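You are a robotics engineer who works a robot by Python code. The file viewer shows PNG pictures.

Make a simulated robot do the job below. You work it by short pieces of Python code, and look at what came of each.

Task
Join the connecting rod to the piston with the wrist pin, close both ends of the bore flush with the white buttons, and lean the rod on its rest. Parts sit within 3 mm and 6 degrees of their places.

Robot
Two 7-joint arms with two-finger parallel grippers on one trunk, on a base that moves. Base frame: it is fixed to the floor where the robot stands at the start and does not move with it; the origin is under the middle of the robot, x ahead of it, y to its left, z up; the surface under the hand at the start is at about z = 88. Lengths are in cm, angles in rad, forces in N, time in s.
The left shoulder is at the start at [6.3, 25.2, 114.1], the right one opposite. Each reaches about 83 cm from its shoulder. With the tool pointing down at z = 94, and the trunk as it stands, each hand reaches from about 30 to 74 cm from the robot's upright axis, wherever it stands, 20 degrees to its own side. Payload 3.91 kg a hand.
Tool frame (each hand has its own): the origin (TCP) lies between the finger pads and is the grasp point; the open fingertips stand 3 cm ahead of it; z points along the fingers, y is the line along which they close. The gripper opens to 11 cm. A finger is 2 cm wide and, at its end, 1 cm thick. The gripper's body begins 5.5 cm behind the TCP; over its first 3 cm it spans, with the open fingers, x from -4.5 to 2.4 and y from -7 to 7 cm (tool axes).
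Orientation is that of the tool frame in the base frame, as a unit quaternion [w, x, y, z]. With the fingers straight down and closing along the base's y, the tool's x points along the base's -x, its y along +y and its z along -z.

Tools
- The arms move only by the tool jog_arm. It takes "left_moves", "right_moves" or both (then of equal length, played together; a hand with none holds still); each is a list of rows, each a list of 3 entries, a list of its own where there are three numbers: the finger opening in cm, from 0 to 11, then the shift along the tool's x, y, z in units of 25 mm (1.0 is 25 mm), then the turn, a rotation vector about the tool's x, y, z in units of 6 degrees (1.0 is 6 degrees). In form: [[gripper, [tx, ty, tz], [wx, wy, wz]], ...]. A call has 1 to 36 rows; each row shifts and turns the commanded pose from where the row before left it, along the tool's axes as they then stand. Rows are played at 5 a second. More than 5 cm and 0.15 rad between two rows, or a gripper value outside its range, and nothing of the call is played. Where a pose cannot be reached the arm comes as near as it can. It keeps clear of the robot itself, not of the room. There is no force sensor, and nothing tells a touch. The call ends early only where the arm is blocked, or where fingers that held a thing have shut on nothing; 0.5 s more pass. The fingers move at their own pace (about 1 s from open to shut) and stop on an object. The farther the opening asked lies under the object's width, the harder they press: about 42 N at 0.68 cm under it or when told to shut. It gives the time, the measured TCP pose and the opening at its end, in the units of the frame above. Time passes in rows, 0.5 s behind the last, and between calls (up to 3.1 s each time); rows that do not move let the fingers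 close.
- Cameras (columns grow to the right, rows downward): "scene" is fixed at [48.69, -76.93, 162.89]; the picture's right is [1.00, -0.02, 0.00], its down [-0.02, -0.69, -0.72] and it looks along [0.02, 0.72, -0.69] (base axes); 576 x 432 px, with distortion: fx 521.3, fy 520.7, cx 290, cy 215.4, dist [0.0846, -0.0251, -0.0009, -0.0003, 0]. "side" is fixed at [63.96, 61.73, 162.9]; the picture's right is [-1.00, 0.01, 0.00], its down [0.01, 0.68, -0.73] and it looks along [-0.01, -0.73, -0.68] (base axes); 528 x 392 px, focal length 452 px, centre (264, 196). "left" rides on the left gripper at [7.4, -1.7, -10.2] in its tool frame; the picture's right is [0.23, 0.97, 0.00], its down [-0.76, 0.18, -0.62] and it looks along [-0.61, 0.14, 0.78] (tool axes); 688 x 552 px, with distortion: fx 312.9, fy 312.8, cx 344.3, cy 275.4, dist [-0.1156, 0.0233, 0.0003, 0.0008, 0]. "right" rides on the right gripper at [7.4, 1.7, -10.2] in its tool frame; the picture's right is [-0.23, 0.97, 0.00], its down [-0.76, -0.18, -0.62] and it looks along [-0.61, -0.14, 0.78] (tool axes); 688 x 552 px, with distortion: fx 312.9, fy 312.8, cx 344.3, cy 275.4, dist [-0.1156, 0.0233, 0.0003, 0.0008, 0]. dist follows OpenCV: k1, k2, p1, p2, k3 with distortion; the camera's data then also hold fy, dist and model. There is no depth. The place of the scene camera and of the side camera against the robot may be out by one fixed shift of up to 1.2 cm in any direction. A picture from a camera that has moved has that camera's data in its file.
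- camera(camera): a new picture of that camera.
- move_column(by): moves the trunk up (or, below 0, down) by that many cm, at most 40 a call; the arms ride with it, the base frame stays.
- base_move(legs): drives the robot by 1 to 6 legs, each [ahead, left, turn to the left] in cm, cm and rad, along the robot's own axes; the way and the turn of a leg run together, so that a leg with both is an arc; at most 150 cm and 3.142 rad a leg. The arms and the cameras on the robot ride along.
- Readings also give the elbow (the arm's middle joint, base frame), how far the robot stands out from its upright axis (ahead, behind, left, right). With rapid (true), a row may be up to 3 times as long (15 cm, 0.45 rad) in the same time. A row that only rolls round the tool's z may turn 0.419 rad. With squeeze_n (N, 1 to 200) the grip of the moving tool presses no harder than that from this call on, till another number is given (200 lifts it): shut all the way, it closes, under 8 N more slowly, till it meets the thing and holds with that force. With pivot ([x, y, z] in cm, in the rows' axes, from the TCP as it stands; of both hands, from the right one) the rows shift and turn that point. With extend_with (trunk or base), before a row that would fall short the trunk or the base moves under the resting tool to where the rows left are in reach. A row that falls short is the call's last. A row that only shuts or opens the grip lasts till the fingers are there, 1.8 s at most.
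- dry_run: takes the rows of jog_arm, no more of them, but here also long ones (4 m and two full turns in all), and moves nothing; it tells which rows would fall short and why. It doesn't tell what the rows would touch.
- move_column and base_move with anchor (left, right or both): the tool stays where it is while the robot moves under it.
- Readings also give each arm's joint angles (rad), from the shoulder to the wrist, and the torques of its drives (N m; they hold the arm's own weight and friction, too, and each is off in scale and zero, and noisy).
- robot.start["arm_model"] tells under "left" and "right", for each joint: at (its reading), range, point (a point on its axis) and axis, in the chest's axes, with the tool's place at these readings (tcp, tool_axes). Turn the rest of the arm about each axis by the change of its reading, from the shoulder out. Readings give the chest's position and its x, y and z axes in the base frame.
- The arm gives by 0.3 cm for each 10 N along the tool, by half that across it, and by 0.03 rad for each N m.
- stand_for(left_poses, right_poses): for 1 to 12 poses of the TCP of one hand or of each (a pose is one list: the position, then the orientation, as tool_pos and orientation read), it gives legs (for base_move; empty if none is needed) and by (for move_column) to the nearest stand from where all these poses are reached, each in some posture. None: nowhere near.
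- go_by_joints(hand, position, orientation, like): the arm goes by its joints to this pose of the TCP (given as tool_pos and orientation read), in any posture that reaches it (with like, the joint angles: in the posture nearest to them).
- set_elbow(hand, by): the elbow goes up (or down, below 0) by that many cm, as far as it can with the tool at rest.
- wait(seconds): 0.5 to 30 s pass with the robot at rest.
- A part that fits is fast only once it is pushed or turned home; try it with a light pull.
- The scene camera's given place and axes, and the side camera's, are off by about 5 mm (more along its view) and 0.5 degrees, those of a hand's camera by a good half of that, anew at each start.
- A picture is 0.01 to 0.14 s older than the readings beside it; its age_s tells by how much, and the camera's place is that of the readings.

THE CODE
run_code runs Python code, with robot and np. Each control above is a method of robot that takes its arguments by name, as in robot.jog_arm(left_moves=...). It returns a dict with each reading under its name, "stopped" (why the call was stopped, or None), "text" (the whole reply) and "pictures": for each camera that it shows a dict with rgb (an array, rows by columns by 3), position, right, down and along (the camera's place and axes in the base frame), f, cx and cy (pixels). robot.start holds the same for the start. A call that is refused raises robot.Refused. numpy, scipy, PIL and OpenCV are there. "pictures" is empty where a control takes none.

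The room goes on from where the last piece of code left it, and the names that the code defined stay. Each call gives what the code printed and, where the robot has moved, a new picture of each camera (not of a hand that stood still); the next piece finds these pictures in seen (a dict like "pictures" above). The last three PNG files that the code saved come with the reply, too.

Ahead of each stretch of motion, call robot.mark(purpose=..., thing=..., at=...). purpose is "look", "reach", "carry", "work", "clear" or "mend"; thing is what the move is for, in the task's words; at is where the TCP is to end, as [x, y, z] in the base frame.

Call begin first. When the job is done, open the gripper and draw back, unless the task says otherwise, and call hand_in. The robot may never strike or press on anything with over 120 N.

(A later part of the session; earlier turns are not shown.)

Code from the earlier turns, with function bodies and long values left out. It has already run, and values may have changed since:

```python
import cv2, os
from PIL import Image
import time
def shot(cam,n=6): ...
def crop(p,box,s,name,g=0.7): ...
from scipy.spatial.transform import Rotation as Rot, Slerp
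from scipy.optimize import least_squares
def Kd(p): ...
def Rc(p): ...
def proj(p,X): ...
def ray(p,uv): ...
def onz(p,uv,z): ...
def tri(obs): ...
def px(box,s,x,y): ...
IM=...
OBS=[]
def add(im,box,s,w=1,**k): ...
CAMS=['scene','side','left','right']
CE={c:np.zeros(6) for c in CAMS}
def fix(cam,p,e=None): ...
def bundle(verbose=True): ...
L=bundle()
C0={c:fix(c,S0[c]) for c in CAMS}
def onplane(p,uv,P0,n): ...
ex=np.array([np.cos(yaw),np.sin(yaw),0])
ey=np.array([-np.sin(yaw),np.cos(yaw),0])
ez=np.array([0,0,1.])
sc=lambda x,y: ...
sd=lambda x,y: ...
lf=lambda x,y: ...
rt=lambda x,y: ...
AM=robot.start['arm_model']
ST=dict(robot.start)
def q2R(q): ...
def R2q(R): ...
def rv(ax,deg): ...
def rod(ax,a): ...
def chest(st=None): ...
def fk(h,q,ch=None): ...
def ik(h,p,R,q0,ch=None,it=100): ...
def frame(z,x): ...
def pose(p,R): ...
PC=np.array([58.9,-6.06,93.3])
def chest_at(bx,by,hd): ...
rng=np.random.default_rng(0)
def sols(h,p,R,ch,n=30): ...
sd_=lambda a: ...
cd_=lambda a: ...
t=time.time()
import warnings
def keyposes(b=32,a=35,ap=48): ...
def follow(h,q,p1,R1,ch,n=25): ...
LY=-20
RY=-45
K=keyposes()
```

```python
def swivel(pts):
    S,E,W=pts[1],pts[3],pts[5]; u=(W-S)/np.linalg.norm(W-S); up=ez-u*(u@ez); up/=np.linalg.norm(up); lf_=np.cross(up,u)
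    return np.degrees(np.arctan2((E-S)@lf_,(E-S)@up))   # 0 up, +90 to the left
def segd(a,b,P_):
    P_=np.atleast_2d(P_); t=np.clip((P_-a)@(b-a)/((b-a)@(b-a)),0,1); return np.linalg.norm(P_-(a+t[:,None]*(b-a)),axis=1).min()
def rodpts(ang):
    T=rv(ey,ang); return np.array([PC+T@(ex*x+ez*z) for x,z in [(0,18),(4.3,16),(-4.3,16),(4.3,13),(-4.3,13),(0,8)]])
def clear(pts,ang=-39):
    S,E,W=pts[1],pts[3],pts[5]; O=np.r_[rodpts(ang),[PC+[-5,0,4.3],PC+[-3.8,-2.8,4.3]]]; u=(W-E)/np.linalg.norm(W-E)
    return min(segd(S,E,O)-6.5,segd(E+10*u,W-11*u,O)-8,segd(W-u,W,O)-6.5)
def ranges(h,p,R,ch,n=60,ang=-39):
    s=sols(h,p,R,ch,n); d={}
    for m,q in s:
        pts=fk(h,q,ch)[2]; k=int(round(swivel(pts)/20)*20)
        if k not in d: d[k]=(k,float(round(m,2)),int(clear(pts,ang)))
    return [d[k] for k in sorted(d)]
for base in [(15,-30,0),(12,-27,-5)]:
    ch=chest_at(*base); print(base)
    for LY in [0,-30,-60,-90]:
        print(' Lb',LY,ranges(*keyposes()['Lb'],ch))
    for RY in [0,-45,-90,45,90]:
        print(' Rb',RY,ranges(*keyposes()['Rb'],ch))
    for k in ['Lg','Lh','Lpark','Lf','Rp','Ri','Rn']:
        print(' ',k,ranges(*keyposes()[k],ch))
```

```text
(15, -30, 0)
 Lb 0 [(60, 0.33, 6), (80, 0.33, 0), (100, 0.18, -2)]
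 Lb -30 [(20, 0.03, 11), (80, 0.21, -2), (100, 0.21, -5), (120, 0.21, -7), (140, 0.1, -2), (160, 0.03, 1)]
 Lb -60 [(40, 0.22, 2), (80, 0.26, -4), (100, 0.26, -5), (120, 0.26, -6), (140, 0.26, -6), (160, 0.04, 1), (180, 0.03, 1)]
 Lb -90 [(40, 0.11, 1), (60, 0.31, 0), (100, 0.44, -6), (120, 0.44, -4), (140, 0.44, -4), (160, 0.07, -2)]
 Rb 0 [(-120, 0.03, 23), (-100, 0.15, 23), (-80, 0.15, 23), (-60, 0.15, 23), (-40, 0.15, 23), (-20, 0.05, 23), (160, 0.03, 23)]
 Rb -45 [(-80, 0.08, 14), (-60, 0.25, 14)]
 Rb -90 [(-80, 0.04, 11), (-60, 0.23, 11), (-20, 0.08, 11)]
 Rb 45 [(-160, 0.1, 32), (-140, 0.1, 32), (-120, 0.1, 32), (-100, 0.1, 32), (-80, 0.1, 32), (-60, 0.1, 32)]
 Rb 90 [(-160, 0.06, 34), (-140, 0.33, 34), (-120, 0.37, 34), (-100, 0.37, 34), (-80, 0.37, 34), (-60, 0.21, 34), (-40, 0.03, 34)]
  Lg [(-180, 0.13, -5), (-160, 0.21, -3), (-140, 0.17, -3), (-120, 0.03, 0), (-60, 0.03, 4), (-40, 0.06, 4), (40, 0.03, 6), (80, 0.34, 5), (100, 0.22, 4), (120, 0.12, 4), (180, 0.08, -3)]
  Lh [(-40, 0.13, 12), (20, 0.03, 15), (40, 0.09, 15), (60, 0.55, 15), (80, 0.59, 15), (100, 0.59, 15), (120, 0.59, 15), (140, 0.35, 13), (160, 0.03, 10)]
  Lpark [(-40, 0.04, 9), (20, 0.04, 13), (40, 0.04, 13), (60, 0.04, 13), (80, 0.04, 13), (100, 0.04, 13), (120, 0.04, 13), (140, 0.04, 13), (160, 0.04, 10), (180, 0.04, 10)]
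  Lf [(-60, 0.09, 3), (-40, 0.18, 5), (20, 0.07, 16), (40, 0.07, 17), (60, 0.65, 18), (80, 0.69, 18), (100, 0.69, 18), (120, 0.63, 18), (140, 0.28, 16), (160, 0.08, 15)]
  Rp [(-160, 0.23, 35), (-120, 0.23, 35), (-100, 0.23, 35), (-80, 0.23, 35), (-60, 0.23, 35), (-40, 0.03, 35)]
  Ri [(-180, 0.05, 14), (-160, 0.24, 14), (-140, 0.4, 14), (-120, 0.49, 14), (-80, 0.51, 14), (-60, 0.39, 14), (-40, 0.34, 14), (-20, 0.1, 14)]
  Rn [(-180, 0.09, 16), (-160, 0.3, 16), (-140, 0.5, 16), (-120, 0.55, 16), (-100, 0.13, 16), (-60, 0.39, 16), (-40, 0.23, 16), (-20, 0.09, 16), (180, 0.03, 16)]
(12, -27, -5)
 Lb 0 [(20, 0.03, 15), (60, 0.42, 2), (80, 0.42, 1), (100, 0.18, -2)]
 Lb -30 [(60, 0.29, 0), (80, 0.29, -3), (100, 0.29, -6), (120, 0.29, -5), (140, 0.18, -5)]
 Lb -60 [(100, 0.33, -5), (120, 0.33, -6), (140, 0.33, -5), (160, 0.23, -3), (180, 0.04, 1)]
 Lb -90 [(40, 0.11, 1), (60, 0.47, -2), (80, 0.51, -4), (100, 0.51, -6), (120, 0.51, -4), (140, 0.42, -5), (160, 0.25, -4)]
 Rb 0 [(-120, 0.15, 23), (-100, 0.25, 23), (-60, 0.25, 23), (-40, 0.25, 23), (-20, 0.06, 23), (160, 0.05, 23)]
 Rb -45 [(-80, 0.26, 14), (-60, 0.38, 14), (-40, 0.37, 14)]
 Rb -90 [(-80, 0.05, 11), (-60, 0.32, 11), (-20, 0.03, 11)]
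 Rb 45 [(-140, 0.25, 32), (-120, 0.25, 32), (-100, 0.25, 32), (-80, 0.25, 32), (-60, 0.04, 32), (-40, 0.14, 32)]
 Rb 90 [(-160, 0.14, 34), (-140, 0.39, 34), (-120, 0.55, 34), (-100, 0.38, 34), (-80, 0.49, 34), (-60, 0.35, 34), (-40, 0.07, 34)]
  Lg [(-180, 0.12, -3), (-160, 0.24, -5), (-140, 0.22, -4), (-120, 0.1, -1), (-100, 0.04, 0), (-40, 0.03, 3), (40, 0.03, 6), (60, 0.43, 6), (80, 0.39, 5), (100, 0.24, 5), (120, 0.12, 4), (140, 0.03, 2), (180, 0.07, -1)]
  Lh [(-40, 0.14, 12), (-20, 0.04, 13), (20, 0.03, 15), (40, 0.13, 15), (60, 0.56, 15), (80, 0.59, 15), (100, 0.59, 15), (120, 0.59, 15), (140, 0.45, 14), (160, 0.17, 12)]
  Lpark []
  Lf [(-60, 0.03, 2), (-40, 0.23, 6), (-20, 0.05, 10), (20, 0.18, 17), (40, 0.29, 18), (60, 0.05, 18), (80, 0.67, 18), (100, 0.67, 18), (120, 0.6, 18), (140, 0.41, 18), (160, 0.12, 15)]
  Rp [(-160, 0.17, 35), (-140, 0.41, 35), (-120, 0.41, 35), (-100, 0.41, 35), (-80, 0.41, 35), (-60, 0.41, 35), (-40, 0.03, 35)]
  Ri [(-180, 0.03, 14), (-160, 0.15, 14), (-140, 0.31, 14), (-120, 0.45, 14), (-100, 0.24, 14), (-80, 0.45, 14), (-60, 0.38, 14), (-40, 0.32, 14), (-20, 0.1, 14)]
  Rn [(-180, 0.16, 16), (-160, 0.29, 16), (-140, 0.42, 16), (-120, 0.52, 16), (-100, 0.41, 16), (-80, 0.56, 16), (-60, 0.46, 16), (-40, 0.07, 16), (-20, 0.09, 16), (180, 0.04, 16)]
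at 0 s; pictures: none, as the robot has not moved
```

```python
def bframe(side,a,phi):  # side -1: near (-y) mouth, +1: far mouth
    return frame(ex*sd_(a)*sd_(phi)-side*ey*cd_(a)-ez*sd_(a)*cd_(phi),side*ey)
def keyposes(b=32,a=58,ap=52,phi=50,RY=0):
    K={}
    z=np.array([0,sd_(b),-cd_(b)]); Rg=frame(z,[0,-1,0]); K['Lg']=('left',np.array([79.85,7.46,89.5])-2.5*z,Rg)
    Rh=rv([1,0,0],-90)@Rg; K['Lup']=('left',PC+[0,0,22]-2.5*Rh[:,2],Rh); K['Lh']=('left',PC+[0,0,14.4]-2.5*Rh[:,2],Rh)
    T=rv(ey,11); K['Llean']=('left',PC+T@(K['Lh'][1]-PC),T@Rh)
    R=frame(ey*cd_(ap)-ez*sd_(ap),-ey); K['Rp']=('right',np.array([51.6,-35,91])-3*R[:,2],R); K['Ri']=('right',PC-5.5*ey-3*R[:,2],R)
    d=rv(ez,RY)@np.array([1,0,0]); Rb=frame(d*sd_(a)-ez*cd_(a),ez); K['Rb']=('right',L['U1']-3*Rb[:,2],Rb)
    R=bframe(-1,a,30); K['Rn']=('right',PC-5.5*ey-3*R[:,2],R)
    K['Rb2']=('right',L['U2']-3*Rb[:,2],Rb)
    R=bframe(1,a,phi); K['Rf0']=('right',PC+7*ey-5*ex-3*R[:,2],R); K['Rf']=('right',PC+7*ey-3*R[:,2],R)
    return K
def ranges(h,p,R,ch,n=60,ang=0):
    s=sols(h,p,R,ch,n); d={}
    for m,q in s:
        pts=fk(h,q,ch)[2]; k=int(round(swivel(pts)/20)*20)
        if k not in d and abs(k)<=140 and q[1]<1.7: d[k]='%d:%.2f'%(k,m)
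    return ' '.join(d[k] for k in sorted(d))
for base in [(6,20,0),(5,12,0),(3,8,10),(8,25,-5),(0,0,10),(2,15,5)]:
    ch=chest_at(*base); print(base)
    for k,v in keyposes().items():
        if k not in ['Lg','Rb2','Lh']: print(' ',k,ranges(*v,ch))
```

```text
(6, 20, 0)
  Lup 20:0.14 40:0.25 60:0.03 80:0.30 100:0.29 120:0.23 140:0.15
  Llean 40:0.11 60:0.17 80:0.22 100:0.22 120:0.19 140:0.13
  Rp -120:0.14 -100:0.28 -80:0.39 -60:0.03 40:0.23 60:0.08 80:0.03
  Ri -140:0.21 -120:0.46 -100:0.64 -80:0.70 -60:0.22 20:0.03 60:0.22 80:0.04
  Rb -140:0.03 -120:0.59 -80:0.59 20:0.13 40:0.26 60:0.44 80:0.37 100:0.05 140:0.22
  Rn -140:0.54 -120:0.62 -100:0.63 -80:0.63 -60:0.07 40:0.20 60:0.13
  Rf0 -80:0.03 -60:0.25 -40:0.13
  Rf -80:0.10 -60:0.30 -40:0.15 -20:0.03
(5, 12, 0)
  Lup 20:0.18 40:0.11 60:0.50 80:0.48 100:0.53 120:0.45 140:0.29
  Llean 20:0.03 40:0.03 60:0.44 100:0.46 120:0.44 140:0.28
  Rp -120:0.26 -100:0.45 -80:0.54 -60:0.20 20:0.12 60:0.15 80:0.08
  Ri -140:0.12 -120:0.47 -100:0.76 -80:0.84 -60:0.44 60:0.05
  Rb -140:0.40 -120:0.40 -100:0.40 -80:0.40 -60:0.40 20:0.06 40:0.26 80:0.12 120:0.08 140:0.23
  Rn -140:0.50 -120:0.55 -100:0.55 -60:0.08 40:0.06
  Rf0 -60:0.09 -40:0.26
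  Rf -80:0.09 -40:0.33 -20:0.09
(3, 8, 10)
  Lup 20:0.03 40:0.24 60:0.31 80:0.31 100:0.31 120:0.27 140:0.10
  Llean 20:0.03 80:0.17 100:0.17 120:0.15 140:0.10
  Rp -140:0.03 -120:0.15 -100:0.49 -80:0.68 60:0.23 80:0.10
  Ri -140:0.27 -120:0.59 -100:0.70 -80:0.83 -60:0.10 20:0.03 40:0.03 60:0.09
  Rb -140:0.28 -120:0.28 -100:0.28 -80:0.17 0:0.09 20:0.10 60:0.28 80:0.24 100:0.21 140:0.24
  Rn -140:0.44 -120:0.44 -100:0.44 -80:0.44 40:0.05
  Rf0 -60:0.05 -40:0.21
  Rf -80:0.04 -60:0.18 -40:0.21 -20:0.03
(8, 25, -5)
  Lup 20:0.03 40:0.22 60:0.16 80:0.31 100:0.23 120:0.25 140:0.09
  Llean 20:0.04 40:0.09 60:0.19 80:0.25 100:0.25 120:0.19 140:0.15
  Rp -120:0.06 -100:0.14 -60:0.28 20:0.07 40:0.18 60:0.03
  Ri -140:0.10 -120:0.32 -100:0.48 -80:0.69 -60:0.44 60:0.28 80:0.05
  Rb -140:0.75 -120:0.75 -80:0.75 -60:0.75 20:0.16 60:0.45 80:0.35 100:0.05
  Rn -140:0.54 -120:0.72 -100:0.72 -80:0.43 -60:0.13 20:0.03 40:0.06 60:0.10 80:0.05
  Rf0 -80:0.05 -60:0.18 -40:0.10
  Rf -80:0.06 -60:0.28
(0, 0, 10)
  Lup 20:0.10 40:0.03 80:0.44 100:0.44 120:0.40 140:0.30
  Llean 20:0.03 40:0.13 80:0.20 100:0.25 120:0.23 140:0.18
  Rp -140:0.12 -120:0.30 -100:0.64 -80:0.71 20:0.19 60:0.27 80:0.10
  Ri -140:0.36 -120:0.66 -100:0.83 -80:0.78 -60:0.35 40:0.09
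  Rb -140:0.22 -120:0.22 -100:0.22 -80:0.22 40:0.09 60:0.16 80:0.03 140:0.05
  Rn -140:0.53 -120:0.53 -100:0.53 -80:0.53 -60:0.03
  Rf0 -60:0.27 -40:0.28
  Rf -80:0.07 -60:0.16 -40:0.25 -20:0.07
(2, 15, 5)
  Lup 20:0.06 40:0.03 60:0.03 80:0.22 100:0.22 120:0.15 140:0.10
  Llean 
  Rp -120:0.20 -100:0.24 -80:0.45 -60:0.03 20:0.05 40:0.29 60:0.16 80:0.03
  Ri -140:0.22 -120:0.48 -100:0.70 -60:0.38 20:0.03 60:0.18 80:0.12
  Rb -140:0.04 -120:0.52 -100:0.47 -80:0.41 20:0.08 40:0.33 80:0.36 100:0.28 140:0.29
  Rn -140:0.60 -100:0.63 -80:0.63 -60:0.11 20:0.04 60:0.05
  Rf0 -80:0.04 -60:0.26 -40:0.18
  Rf -80:0.10 -60:0.32 -20:0.03
at 0 s; pictures: none, as the robot has not moved
```

```python
def ik_sw(h,p,R,sw,q0,ch):
    rg=np.array(AM[h]['range'])
    def f(q):
        t,Rt,pts,_=fk(h,q,ch); return np.r_[(t-p)/30,Rot.from_matrix(R@Rt.T).as_rotvec(),np.radians(swivel(pts)-sw)]
    s=least_squares(f,q0); q=s.x
    return q,np.minimum(q-rg[:,0],rg[:,1]-q).min(),s.cost
for base in [(6,17,0),(4,15,0),(8,22,0),(5,20,-5)]:
    ch=chest_at(*base); print(base)
    for a,phi in [(58,35),(58,50),(62,50),(58,58),(52,50)]:
        h,p,R=keyposes(a=a,phi=phi)['Rf']; q=np.array([2.3,0.1,-2.1,2.0,1.3,-1.8,-2.3]); out=[]
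        for sw in [-30,-45,-60,-75,-90]:
            q,m,c=ik_sw(h,p,R,sw,q,ch); out.append('%d:%.2f'%(sw,m))
            if sw==-60: qq=q
        pts=fk(h,qq,ch)[2]
        print('  ',a,phi,out,qq.round(2),pts[3].round(0),pts[5].round(0),clear(pts,0).round(1))
for base in [(15,-10,0),(18,-5,0),(16,0,-10),(18,5,-15),(20,0,-5)]:
    ch=chest_at(*base); print(base,ranges(*keyposes()['Lg'],ch))
for h in ['left','right']: print(swivel(fk(h,ST[h+'_joint angles'])[2]))
```

```text
(6, 17, 0)
   58 35 ['-30:0.10', '-45:0.17', '-60:0.10', '-75:-0.01', '-90:-0.15'] [ 2.36  0.27 -2.11  1.95  1.18 -1.66 -2.91] [ 44. -15. 123.] [ 47.  12. 109.] 4.2
   58 50 ['-30:0.08', '-45:0.24', '-60:0.23', '-75:0.06', '-90:-0.09'] [ 2.32  0.25 -2.15  2.05  0.95 -1.77 -2.65] [ 44. -14. 122.] [ 44.  12. 105.] 4.3
   62 50 ['-30:0.07', '-45:0.23', '-60:0.29', '-75:0.12', '-90:-0.02'] [ 2.33  0.29 -2.15  2.09  0.91 -1.72 -2.66] [ 44. -16. 122.] [ 43.  11. 106.] 4.5
   58 58 ['-30:0.07', '-45:0.21', '-60:0.15', '-75:-0.01', '-90:-0.12'] [ 2.28  0.23 -2.18  2.07  0.82 -1.86 -2.54] [ 45. -14. 120.] [ 42.  12. 103.] 4.0
   52 50 ['-30:0.09', '-45:0.25', '-60:0.15', '-75:-0.03', '-90:-0.17'] [ 2.29  0.19 -2.14  1.97  1.   -1.86 -2.65] [ 45. -12. 121.] [ 45.  14. 104.] 3.9
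(4, 15, 0)
   58 35 ['-30:0.11', '-45:0.11', '-60:0.05', '-75:-0.05', '-90:-0.19'] [ 2.34  0.21 -2.09  1.83  1.19 -1.65 -2.96] [ 42. -15. 123.] [ 47.  12. 109.] 4.7
   58 50 ['-30:0.10', '-45:0.25', '-60:0.26', '-75:0.09', '-90:-0.05'] [ 2.3   0.2  -2.13  1.94  0.96 -1.75 -2.7 ] [ 43. -14. 121.] [ 44.  12. 105.] 4.9
   62 50 ['-30:0.09', '-45:0.25', '-60:0.30', '-75:0.15', '-90:-0.05'] [ 2.32  0.24 -2.13  1.99  0.92 -1.69 -2.7 ] [ 42. -16. 122.] [ 43.  11. 106.] 5.1
   58 58 ['-30:0.08', '-45:0.23', '-60:0.18', '-75:0.03', '-90:-0.08'] [ 2.26  0.18 -2.16  1.97  0.83 -1.82 -2.59] [ 43. -14. 120.] [ 42.  12. 103.] 4.9
   52 50 ['-30:0.10', '-45:0.26', '-60:0.18', '-75:0.01', '-90:-0.13'] [ 2.27  0.14 -2.12  1.86  1.   -1.83 -2.71] [ 43. -12. 120.] [ 45.  14. 104.] 4.6
(8, 22, 0)
   58 35 ['-30:0.03', '-45:0.20', '-60:0.12', '-75:0.00', '-90:-0.15'] [ 2.4   0.42 -2.16  2.11  1.13 -1.65 -2.88] [ 44. -14. 124.] [ 47.  12. 109.] 4.3
   58 50 ['-30:0.02', '-45:0.17', '-60:0.23', '-75:0.05', '-90:-0.09'] [ 2.35  0.4  -2.2   2.2   0.88 -1.78 -2.63] [ 45. -14. 122.] [ 44.  12. 105.] 4.1
   62 50 ['-30:-0.00', '-45:0.16', '-60:0.27', '-75:0.12', '-90:-0.03'] [ 2.37  0.44 -2.22  2.24  0.83 -1.72 -2.64] [ 44. -15. 123.] [ 43.  11. 106.] 4.5
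   58 58 ['-30:-0.00', '-45:0.15', '-60:0.14', '-75:-0.01', '-90:-0.12'] [ 2.3   0.38 -2.23  2.23  0.75 -1.87 -2.51] [ 45. -13. 121.] [ 42.  12. 103.] 3.7
   52 50 ['-30:0.03', '-45:0.19', '-60:0.14', '-75:-0.04', '-90:-0.18'] [ 2.32  0.33 -2.19  2.13  0.94 -1.86 -2.62] [ 46. -12. 121.] [ 45.  14. 104.] 3.6
(5, 20, -5)
   58 35 ['-30:0.10', '-45:0.07', '-60:-0.01', '-75:-0.11', '-90:-0.26'] [ 2.35  0.25 -2.1   1.88  1.14 -1.6  -3.01] [ 40. -14. 123.] [ 47.  12. 109.] 5.6
   58 50 ['-30:0.08', '-45:0.24', '-60:0.25', '-75:0.09', '-90:-0.11'] [ 2.31  0.24 -2.14  1.99  0.88 -1.7  -2.75] [ 41. -14. 121.] [ 44.  12. 105.] 6.0
   62 50 ['-30:0.07', '-45:0.23', '-60:0.25', '-75:0.08', '-90:-0.11'] [ 2.33  0.29 -2.15  2.03  0.85 -1.64 -2.75] [ 40. -15. 122.] [ 43.  11. 106.] 6.2
   58 58 ['-30:0.06', '-45:0.21', '-60:0.23', '-75:0.09', '-90:-0.04'] [ 2.27  0.23 -2.17  2.02  0.75 -1.78 -2.63] [ 41. -14. 120.] [ 42.  12. 103.] 6.0
   52 50 ['-30:0.09', '-45:0.25', '-60:0.22', '-75:0.05', '-90:-0.10'] [ 2.28  0.18 -2.14  1.91  0.93 -1.79 -2.75] [ 41. -12. 121.] [ 45.  14. 104.] 5.7
(15, -10, 0) 40:0.18 60:0.37 80:0.30 100:0.16
(18, -5, 0) 40:0.24 60:0.29 80:0.24 100:0.10
(16, 0, -10) 40:0.05 60:0.34 80:0.16 100:0.08
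(18, 5, -15) 40:0.21 80:0.20 100:0.03
(20, 0, -5) 40:0.03 60:0.27 80:0.06 100:0.04
74.36930439982135
-68.21558068090619
at 0 s; pictures: none, as the robot has not moved
```

```python
def circ(c,n,r,k=60,a0=0,a1=360,u=None):
    n=np.array(n,float);n/=np.linalg.norm(n)
    if u is None: u=np.cross(n,[0.3,0.2,1.]) if abs(n[2])<.9 else np.array([1.,0,0])
    u=u-n*(u@n);u=u/np.linalg.norm(u);v=np.cross(n,u);t=np.radians(np.linspace(a0,a1,k))
    return np.array(c)+r*(np.cos(t)[:,None]*u+np.sin(t)[:,None]*v)
def over(p,box,s,curves,name,g=0.7,col=(255,0,0),dots=False):
    a=(255*(p['rgb']/255.)**g).astype(np.uint8)
    im=Image.fromarray(a).crop(box); im=np.array(im.resize((im.width*s,im.height*s),Image.BICUBIC))
    for c in curves:
        cc=col
        if isinstance(c,tuple): c,cc=c
        uv=((proj(p,c)+.5-box[:2])*s-.5)
        if dots or len(uv)==1:
            for w in uv: cv2.circle(im,tuple(int(v) for v in w*16),20 if len(uv)>1 else 50,cc,-1,cv2.LINE_AA,4)
        else: cv2.polylines(im,[(uv*16).astype(np.int32)],False,cc,1,cv2.LINE_AA,4)
    if name: Image.fromarray(im).save(name)
    return im
cv_=[]
for h in ['left','right']:
    pts=fk(h,ST[h+'_joint angles'])[2]; W=pts[5]; u=(pts[4]-W)/np.linalg.norm(pts[4]-W)
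    cv_+=[circ(W+d*u,u,7) for d in [7,12,17]]+[(pts[[1,3,4,5,6]],(0,255,0))]
over(C0['scene'],(0,0,300,330),3,cv_,'a.png'); over(C0['side'],(340,0,528,260),4,cv_,'b.png')
```

```text
at 0 s; pictures: a.png, b.png
```

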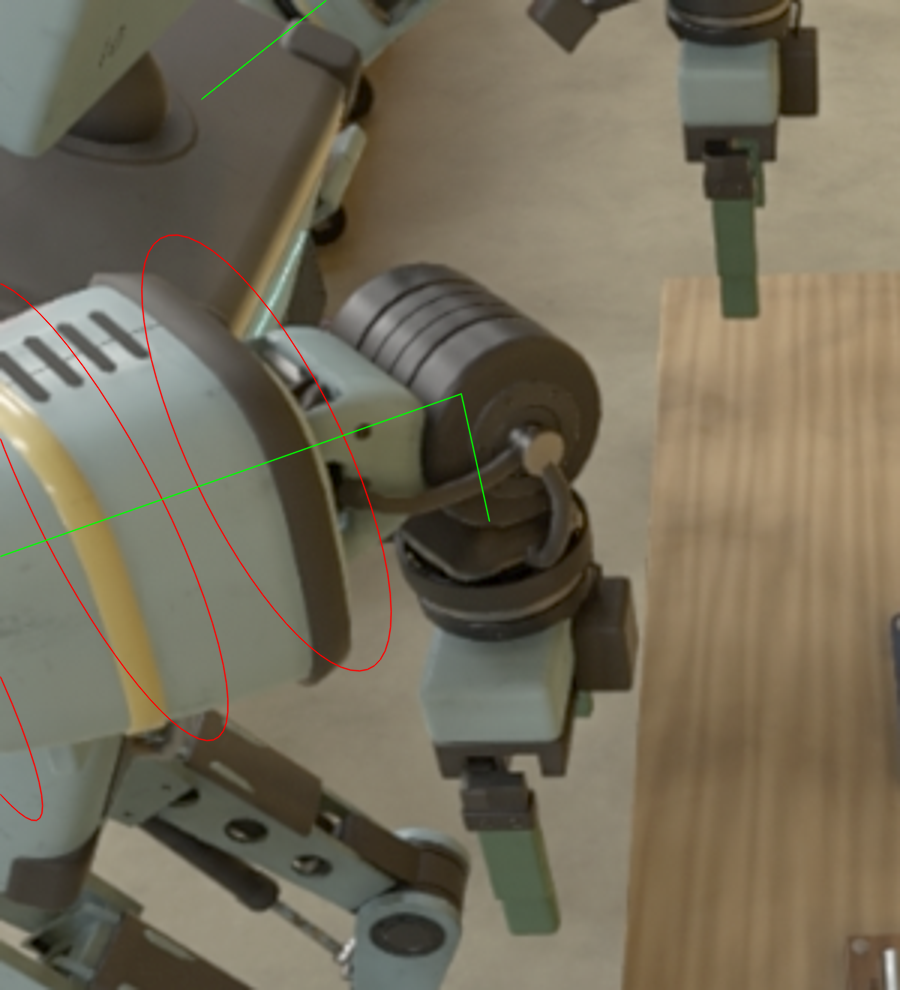

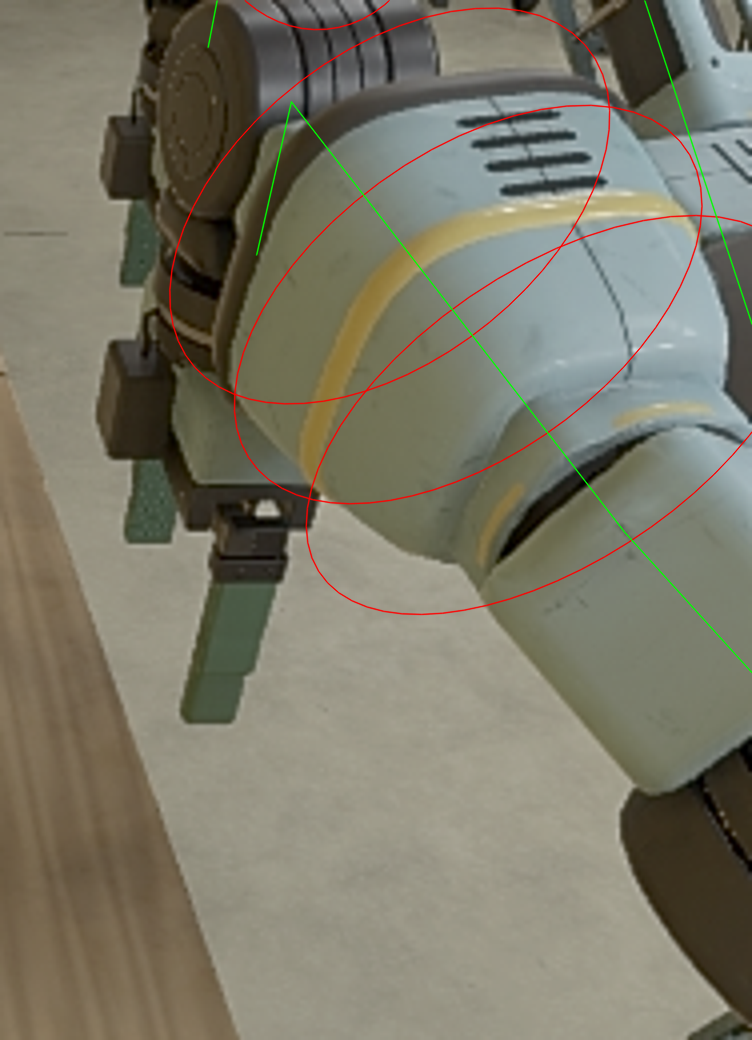

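```python
def handpts(p,R,h='left'):
    pts=[[x,y,z] for x in [-4.5,0,2.4] for y in [-7,0,7] for z in [-5.5,-8.5]]+[[x,y,-12] for x in [-4.5,2.4] for y in [-5,5]]
    pts+=[[7.9+a,(-1.7 if h=='left' else 1.7)+b,-11+c] for a in [-2,2] for b in [-2,2] for c in [-2,2]]+[[0,y,z] for y in [-6,6] for z in [-3,0,3]]
    return p+np.array(pts)@R.T
def armclear(pts,O):
    S,E,F,W=pts[1],pts[3],pts[4],pts[5]; u=(F-W)/np.linalg.norm(F-W)
    return min(segd(S,E,O)-6.5,segd(E,F,O)-5.5,segd(W+9*u,W+16*u,O)-7.3,segd(W-u,W,O)-5.5)
K=keyposes(); O=np.r_[handpts(*K['Lh'][1:]),rodpts(0)]
for base in [(5,17,0),(2,14,0),(0,12,0),(2,18,-5),(-1,14,-5),(0,20,-10)]:
    ch=chest_at(*base); print(base,[ (k,round(float(np.linalg.norm(K[k][1]-19*K[k][2][:,2]-fk(K[k][0],np.zeros(7),ch)[2][1])),1)) for k in ['Lup','Llean','Rp','Ri','Rb2']])
    for a,phi in [(58,50),(60,56),(58,62)]:
        h,p,R=keyposes(a=a,phi=phi)['Rf']; q=np.array([2.3,0.1,-2.1,2.0,1.3,-1.8,-2.3]); out=[]
        for sw in [-30,-45,-60,-75]:
            q,m,c=ik_sw(h,p-2*ey,R,sw,q,ch); out.append('%d:%.2f/%.1f'%(sw,m,armclear(fk(h,q,ch)[2],O)))
            if sw==-60: qq=q
        print('  ',a,phi,out,qq.round(2),handpts(p,R,'right')[:22,2].min().round(1))
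```

```text
(5, 17, 0) [('Lup', 57.7), ('Llean', 60.5), ('Rp', 57.7), ('Ri', 51.4), ('Rb2', 36.9)]
   58 50 ['-30:0.05/1.1', '-45:0.21/0.4', '-60:0.26/-0.0', '-75:0.09/0.3'] [ 2.32  0.31 -2.17  2.05  0.91 -1.74 -2.69] 91.8
   60 56 ['-30:0.03/1.8', '-45:0.19/0.9', '-60:0.23/1.0', '-75:0.08/1.6'] [ 2.3   0.32 -2.19  2.1   0.78 -1.78 -2.6 ] 90.9
   58 62 ['-30:0.02/1.7', '-45:0.18/0.8', '-60:0.14/1.2', '-75:0.00/1.8'] [ 2.26  0.29 -2.21  2.09  0.71 -1.87 -2.52] 89.9
(2, 14, 0) [('Lup', 58.7), ('Llean', 61.8), ('Rp', 57.9), ('Ri', 53.4), ('Rb2', 37.4)]
   58 50 ['-30:0.07/1.9', '-45:0.24/1.3', '-60:0.24/0.9', '-75:0.09/0.9'] [ 2.29  0.23 -2.14  1.89  0.93 -1.71 -2.76] 91.8
   60 56 ['-30:0.06/2.8', '-45:0.22/2.1', '-60:0.28/2.0', '-75:0.13/2.2'] [ 2.28  0.24 -2.16  1.94  0.81 -1.73 -2.67] 90.9
   58 62 ['-30:0.05/3.0', '-45:0.21/2.2', '-60:0.19/2.3', '-75:0.06/2.8'] [ 2.24  0.21 -2.18  1.93  0.73 -1.82 -2.59] 89.9
(0, 12, 0) [('Lup', 59.6), ('Llean', 62.8), ('Rp', 58.1), ('Ri', 54.8), ('Rb2', 37.9)]
   58 50 ['-30:0.08/2.4', '-45:0.25/1.9', '-60:0.19/1.5', '-75:0.05/1.3'] [ 2.27  0.17 -2.12  1.77  0.94 -1.68 -2.81] 91.8
   60 56 ['-30:0.07/3.4', '-45:0.24/2.8', '-60:0.29/2.4', '-75:0.13/2.6'] [ 2.26  0.18 -2.14  1.83  0.82 -1.7  -2.71] 90.9
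   58 62 ['-30:0.06/3.6', '-45:0.22/3.0', '-60:0.23/2.8', '-75:0.10/3.2'] [ 2.22  0.15 -2.16  1.82  0.75 -1.78 -2.63] 89.9
(2, 18, -5) [('Lup', 58.5), ('Llean', 61.4), ('Rp', 61.8), ('Ri', 56.5), ('Rb2', 41.1)]
   58 50 ['-30:0.06/2.5', '-45:0.23/2.1', '-60:0.18/1.9', '-75:0.02/1.8'] [ 2.29  0.24 -2.14  1.88  0.87 -1.64 -2.83] 91.8
   60 56 ['-30:0.05/3.4', '-45:0.21/3.0', '-60:0.27/2.8', '-75:0.09/3.1'] [ 2.28  0.25 -2.16  1.93  0.75 -1.66 -2.73] 90.9
   58 62 ['-30:0.04/3.6', '-45:0.20/3.2', '-60:0.26/3.1', '-75:0.14/3.7'] [ 2.24  0.22 -2.18  1.92  0.66 -1.75 -2.65] 89.9
(-1, 14, -5) [('Lup', 59.2), ('Llean', 62.3), ('Rp', 61.6), ('Ri', 58.3), ('Rb2', 41.3)]
   58 50 ['-30:0.09/3.2', '-45:0.22/2.8', '-60:0.11/2.4', '-75:-0.03/2.3'] [ 2.26  0.11 -2.11  1.69  0.9  -1.61 -2.89] 91.8
   60 56 ['-30:0.08/4.2', '-45:0.25/3.7', '-60:0.21/3.4', '-75:0.05/3.6'] [ 2.25  0.13 -2.13  1.75  0.79 -1.62 -2.79] 90.9
   58 62 ['-30:0.07/4.4', '-45:0.24/3.9', '-60:0.30/3.8', '-75:0.12/4.2'] [ 2.21  0.11 -2.15  1.74  0.7  -1.7  -2.71] 89.9
(0, 20, -10) [('Lup', 59.1), ('Llean', 61.9), ('Rp', 66.2), ('Ri', 61.1), ('Rb2', 45.3)]
   58 50 ['-30:0.07/3.6', '-45:0.19/3.3', '-60:0.07/3.1', '-75:-0.08/3.1'] [ 2.27  0.17 -2.12  1.74  0.84 -1.54 -2.93] 91.8
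   60 56 ['-30:0.06/4.5', '-45:0.23/4.3', '-60:0.17/4.1', '-75:-0.00/4.3'] [ 2.26  0.19 -2.14  1.8   0.71 -1.55 -2.83] 90.9
   58 62 ['-30:0.05/4.7', '-45:0.22/4.4', '-60:0.26/4.4', '-75:0.08/4.9'] [ 2.22  0.17 -2.16  1.8   0.62 -1.63 -2.74] 89.9
at 0 s; pictures: none, as the robot has not moved
```

```python
robot.mark(purpose='reach',thing='connecting rod',at=[79.9,6.1,91.6])
r=robot.base_move(legs=[[16,-7,0]])
print(r['text']); ST.update({k:v for k,v in r.items() if k!='pictures'})
```

```text
clock: 2.1
left_tool_pos: [59.05, -4.76, 118.88]
left_orientation: [0.001, -0.001, 1.0, 0.0]
left_gripper_width: 11.03
left_joint angles: [2.59, 0.265, -1.555, 1.571, -1.028, 1.723, -1.787]
left_joint torques: [14.37, 1.8, 6.41, -2.32, 0.04, -0.14, 0.08]
left_elbow: [50.2, 23.87, 131.73]
right_tool_pos: [51.8, -40.41, 112.41]
right_orientation: [0.001, -0.001, 1.0, -0.001]
right_gripper_width: 11.0
right_joint angles: [0.312, 2.138, 0.473, 2.171, 2.19, -1.475, 0.75]
right_joint torques: [11.21, 9.79, 6.8, -5.73, 0.01, 0.0, 0.08]
right_elbow: [27.64, -59.08, 132.47]
trunk travel left (down, up): [-40.4, 11.1]
robot x, y, heading: [15.54, -6.92, 0.0]
stands out: [47.6, 29.0, 37.0, 60.6]
chest position: [20.2, -6.92, 114.93]
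chest axes: [[0.8957, -0.0001, -0.4446], [0.0, 1.0, -0.0002], [0.4446, 0.0001, 0.8957]]
at 2 s; pictures: scene, right, left, side
```

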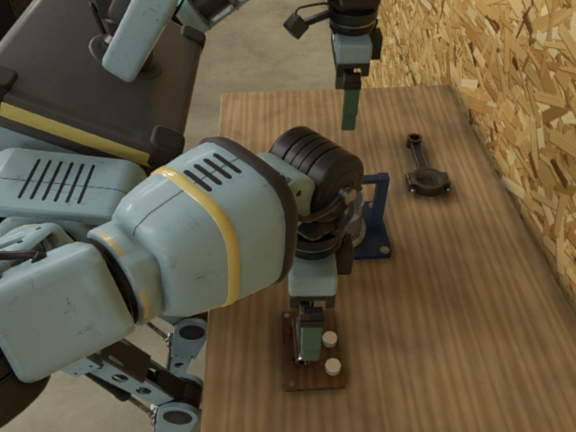

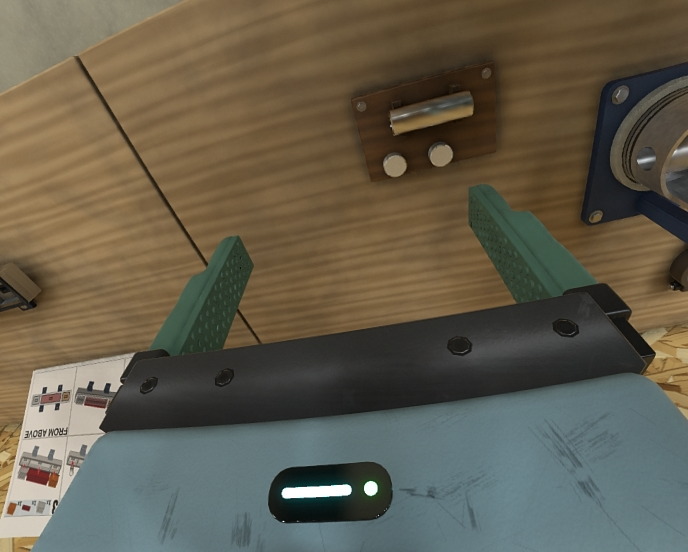

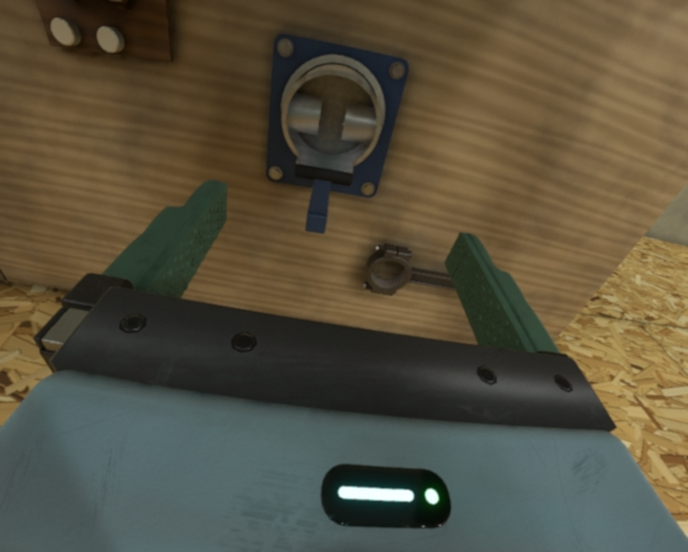

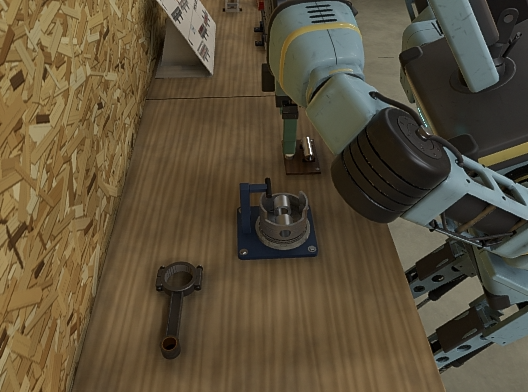

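```python
S1={c:shot(c,4) for c in CAMS}
for c in ['left','right']: IM[c+'1']=(c,S1[c]); print(S1[c]['position'],S1[c]['along'])
crop(S1['left'],(255,25,420,240),6,'a.png')
crop(S1['right'],(340,50,510,190),7,'b.png')
crop(S1['right'],(570,55,688,240),6,'c.png')
```

```text
[ 51.64  -6.7  129.01] [ 0.608  0.142 -0.781]
[ 44.32 -38.57 122.55] [ 0.608 -0.142 -0.781]
at 2 s; pictures: a.png, b.png, c.png
```

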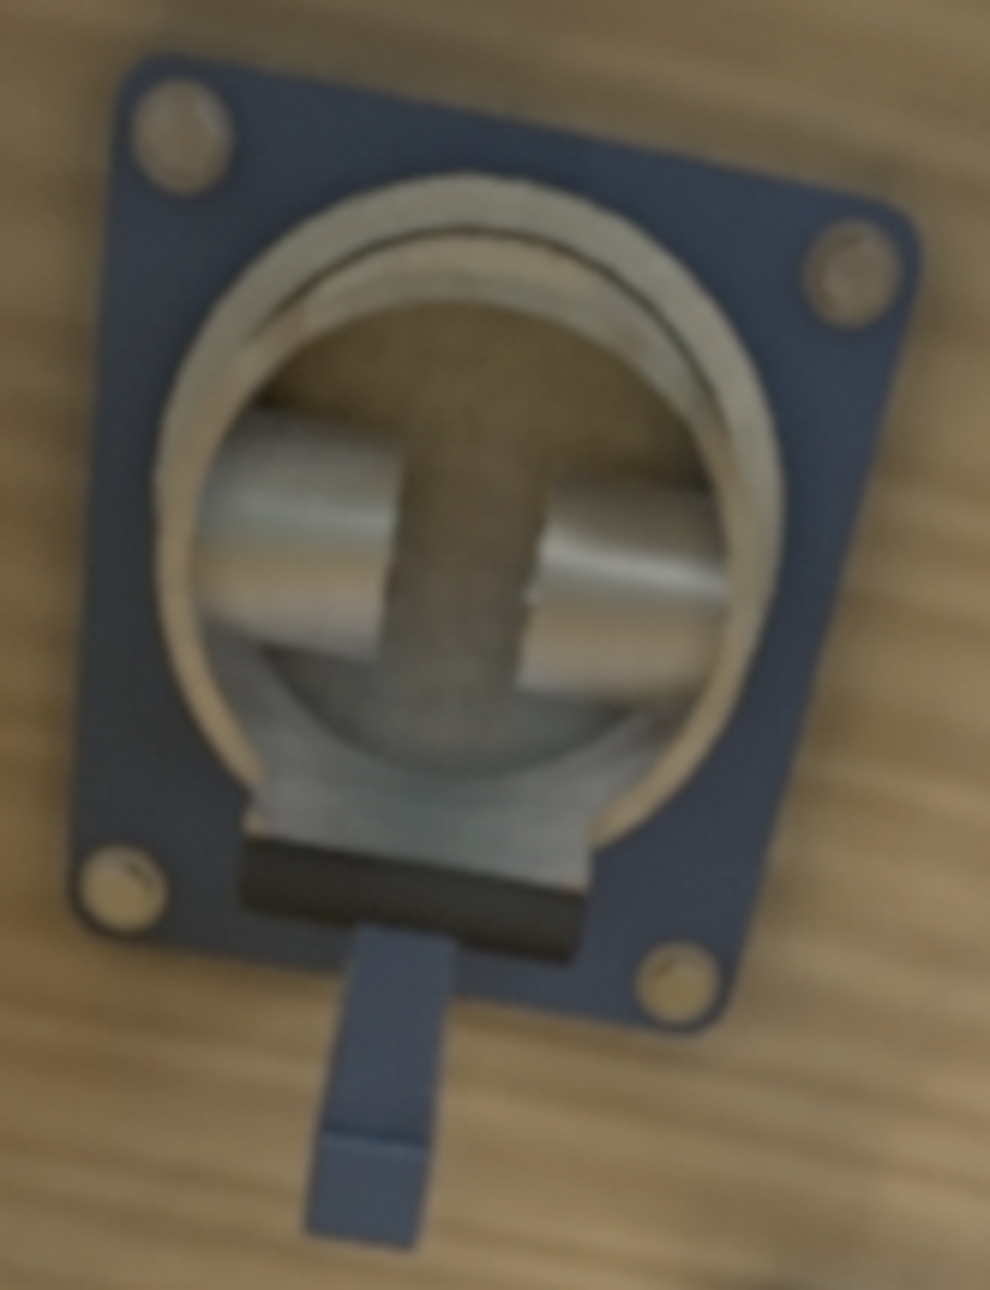

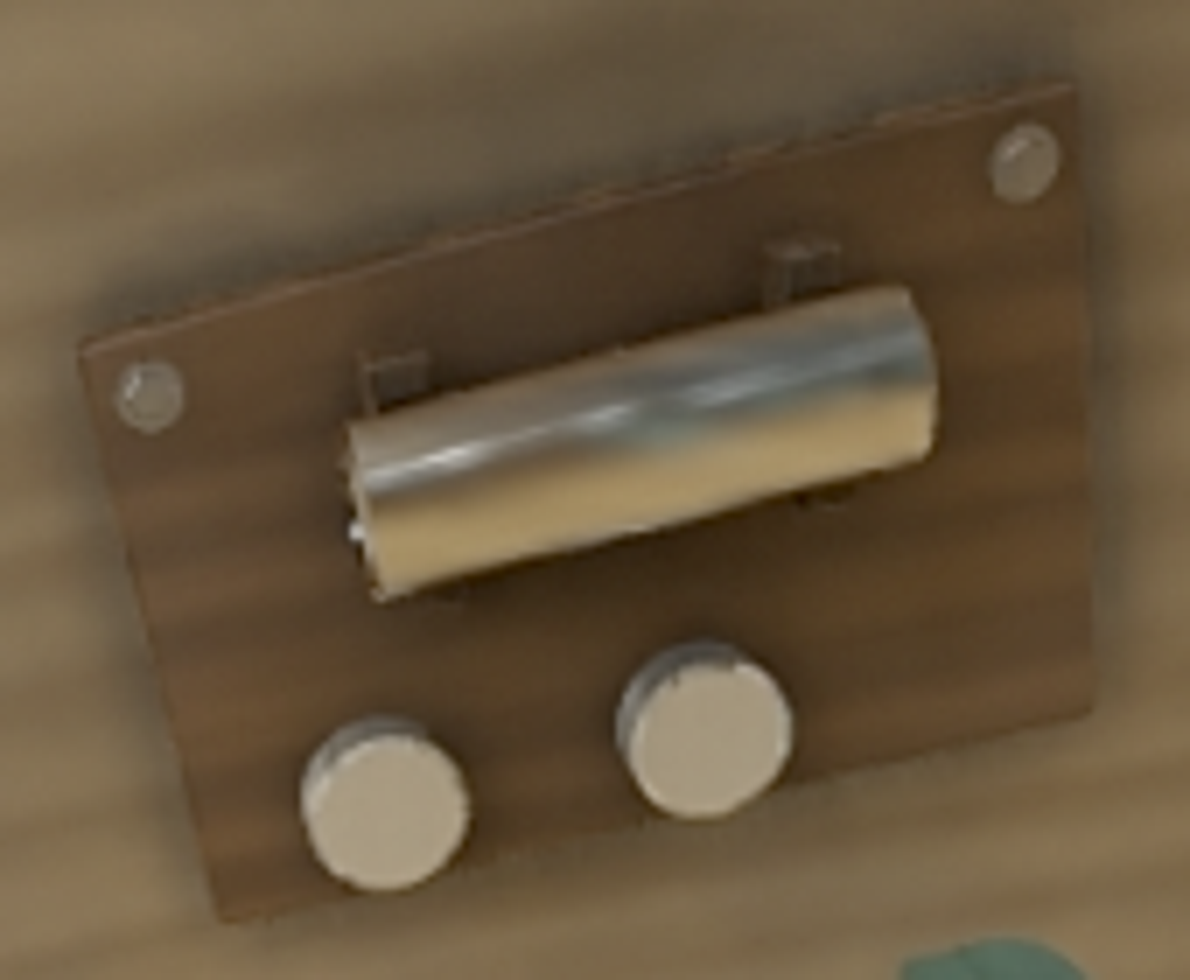

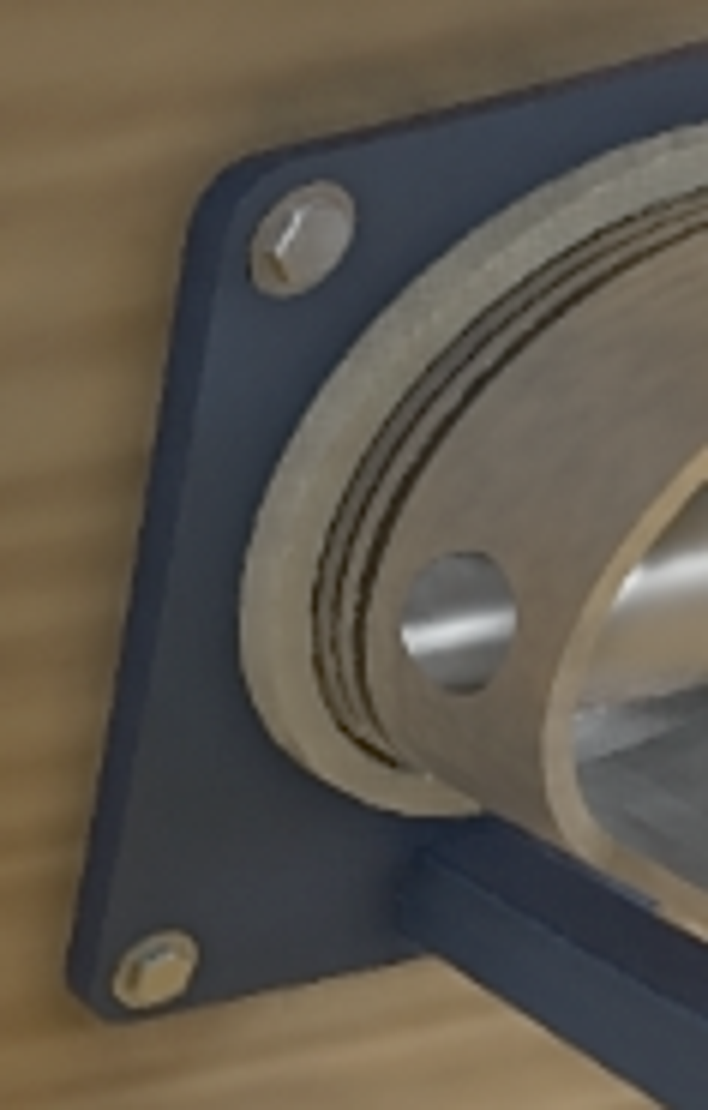

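```python
add('left1',(255,25),6,A=(182,137),B=(852,274),C=(677,982),D=(122,887),E=(243,872),F=(580,928))
add('right1',(340,50),7,G=(150,397),H=(1024,163),T1=(77,357),T2=(1077,90),T3=(1093,712),T4=(221,925),U1=(386,810),U2=(708,738))
add('right1',(570,55),6,A=(302,239),D=(155,970),MN=(458,622))
add('scene0',(290,160),10,MN=(494,727))
PE={}
def cam(k):
    c,p=IM[k]; return fix(c,p,CE[c]+PE.get(k,0))
def bundle(verbose=True):
    names=sorted({o[1] for o in OBS}); names=[n for n in names if sum(o[1]==n for o in OBS)>1]
    X0=np.array([tri([(cam(o[0]),o[2]) for o in OBS if o[1]==n])[0] for n in names])
    ob=[o for o in OBS if o[1] in names]; ims=sorted({o[0] for o in ob}); hs=[k for k in ims if IM[k][0] in('left','right')]
    ob=sorted(ob,key=lambda o:o[0]); n0=24+6*len(hs)
    G={k:([names.index(o[1]) for o in ob if o[0]==k],np.array([o[2] for o in ob if o[0]==k]),np.array([o[3] for o in ob if o[0]==k])) for k in ims}
    def res(v):
        X=v[n0:].reshape(-1,3); r=[]
        for k in ims:
            c,p=IM[k]; e=v[6*CAMS.index(c):6*CAMS.index(c)+6]
            if k in hs: e=e+v[24+6*hs.index(k):30+6*hs.index(k)]
            i,uv,w=G[k]; r.append(((proj(fix(c,p,e),X[i])-uv)/0.3*w[:,None]).ravel())
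        for i,c in enumerate(CAMS): r+=[v[6*i:6*i+3]/(0.7 if i<2 else 0.2),v[6*i+3:6*i+6]/(0.007 if i<2 else 0.004)]
        r.append((v[24:n0].reshape(-1,6)/[.05,.05,.05,.001,.001,.001]).ravel())
        return np.concatenate(r)
    s=least_squares(res,np.r_[np.concatenate([CE[c] for c in CAMS]),np.zeros(6*len(hs)),X0.ravel()],loss='soft_l1',f_scale=2,x_scale='jac')
    for i,c in enumerate(CAMS): CE[c]=s.x[6*i:6*i+6]; print(c,CE[c][:3],np.degrees(CE[c][3:]))
    for i,k in enumerate(hs): PE[k]=s.x[24+6*i:30+6*i]
    print({k:PE[k][:3].round(2).tolist() for k in hs})
    L=dict(zip(names,s.x[n0:].reshape(-1,3)))
    r=res(s.x)[:2*len(ob)].reshape(-1,2)*.3
    print('rms',r.std(),[(o[0],o[1],e.round(1)) for o,e in zip(ob,r) if np.abs(e).max()>.7])
    if verbose: print('; '.join('%s %s'%(n,L[n].round(2)) for n in names))
    return L
L=bundle()
PM=dict(x=58.9,y=-6.06,z=93.3,yaw=2.4,R=5.1,rb=1.2,g=1.3,ro=1.8,top=97.55,low=95.5,wall=.35)
def axes(m):
    a=np.radians(m['yaw']); return np.array([m['x'],m['y'],m['z']]),np.array([np.cos(a),np.sin(a),0]),np.array([-np.sin(a),np.cos(a),0])
def mouth(m,side,a0=0,a1=360,k=48):
    c,u,v=axes(m); t=np.radians(np.linspace(a0,a1,k)); x=m['rb']*np.cos(t); z=m['rb']*np.sin(t)
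    return c+x[:,None]*u+z[:,None]*ez+side*np.sqrt(m['R']**2-x*x)[:,None]*v
def ring(m,y,r,a0=0,a1=360,k=48):
    c,u,v=axes(m); t=np.radians(np.linspace(a0,a1,k)); return c+y*v+r*(np.cos(t)[:,None]*u+np.sin(t)[:,None]*ez)
def hring(m,z,r,a0=0,a1=360,k=48):
    c,u,v=axes(m); t=np.radians(np.linspace(a0,a1,k)); return np.r_[c[:2],z]+r*(np.cos(t)[:,None]*u+np.sin(t)[:,None]*v)
def pmodel(m):
    cs=[mouth(m,-1),mouth(m,1),ring(m,m['g'],m['ro'],0,180),ring(m,-m['g'],m['ro'],0,180)]
    for r in [m['R'],m['R']-m['wall']]:
        cs+=[hring(m,m['top'],r,-36,36),hring(m,m['top'],r,144,216),hring(m,m['low'],r,36,144),hring(m,m['low'],r,216,324)]
    return cs
over(cam('left1'),(270,45,400,185),7,pmodel(PM),'a.png');over(cam('right1'),(600,70,688,220),7,pmodel(PM),'b.png');over(cam('scene0'),(300,175,375,260),12,pmodel(PM),'c.png')
```

```text
scene [ 0.11   1.331 -0.034] [-0.298 -0.058 -0.39 ]
side [0.377 0.089 0.483] [-0.169 -0.206  0.017]
left [0.175 0.142 0.109] [-0.031  0.163  0.242]
right [-0.147 -0.007 -0.119] [-0.029 -0.239 -0.151]
{'left0': [0.01, 0.01, 0.01], 'left1': [0.0, -0.01, -0.01], 'right0': [-0.01, 0.0, -0.01], 'right1': [0.0, -0.01, 0.0]}
rms 0.1652754220987802 []
A [ 53.61 -12.46  89.13]; B [53.06 -0.08 89.19]; C [67.44  0.53 89.16]; D [ 67.93 -11.86  89.24]; E [ 62.32  -8.45 101.5 ]; F [ 62.08  -3.33 101.49]; G [ 49.94 -38.55  89.08]; H [ 49.35 -26.37  89.14]; MN [ 59.27 -10.91  92.95]; RB [79.97  7.55 90.52]; RS [79.69 21.98 90.7 ]; T1 [ 49.24 -39.42  88.74]; T2 [ 48.6  -25.53  88.82]; T3 [ 57.31 -25.16  88.92]; T4 [ 57.94 -39.06  88.92]; U1 [ 56.25 -36.24  90.18]; U2 [ 56.13 -31.42  90.19]
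at 2 s; pictures: a.png, b.png, c.png
```

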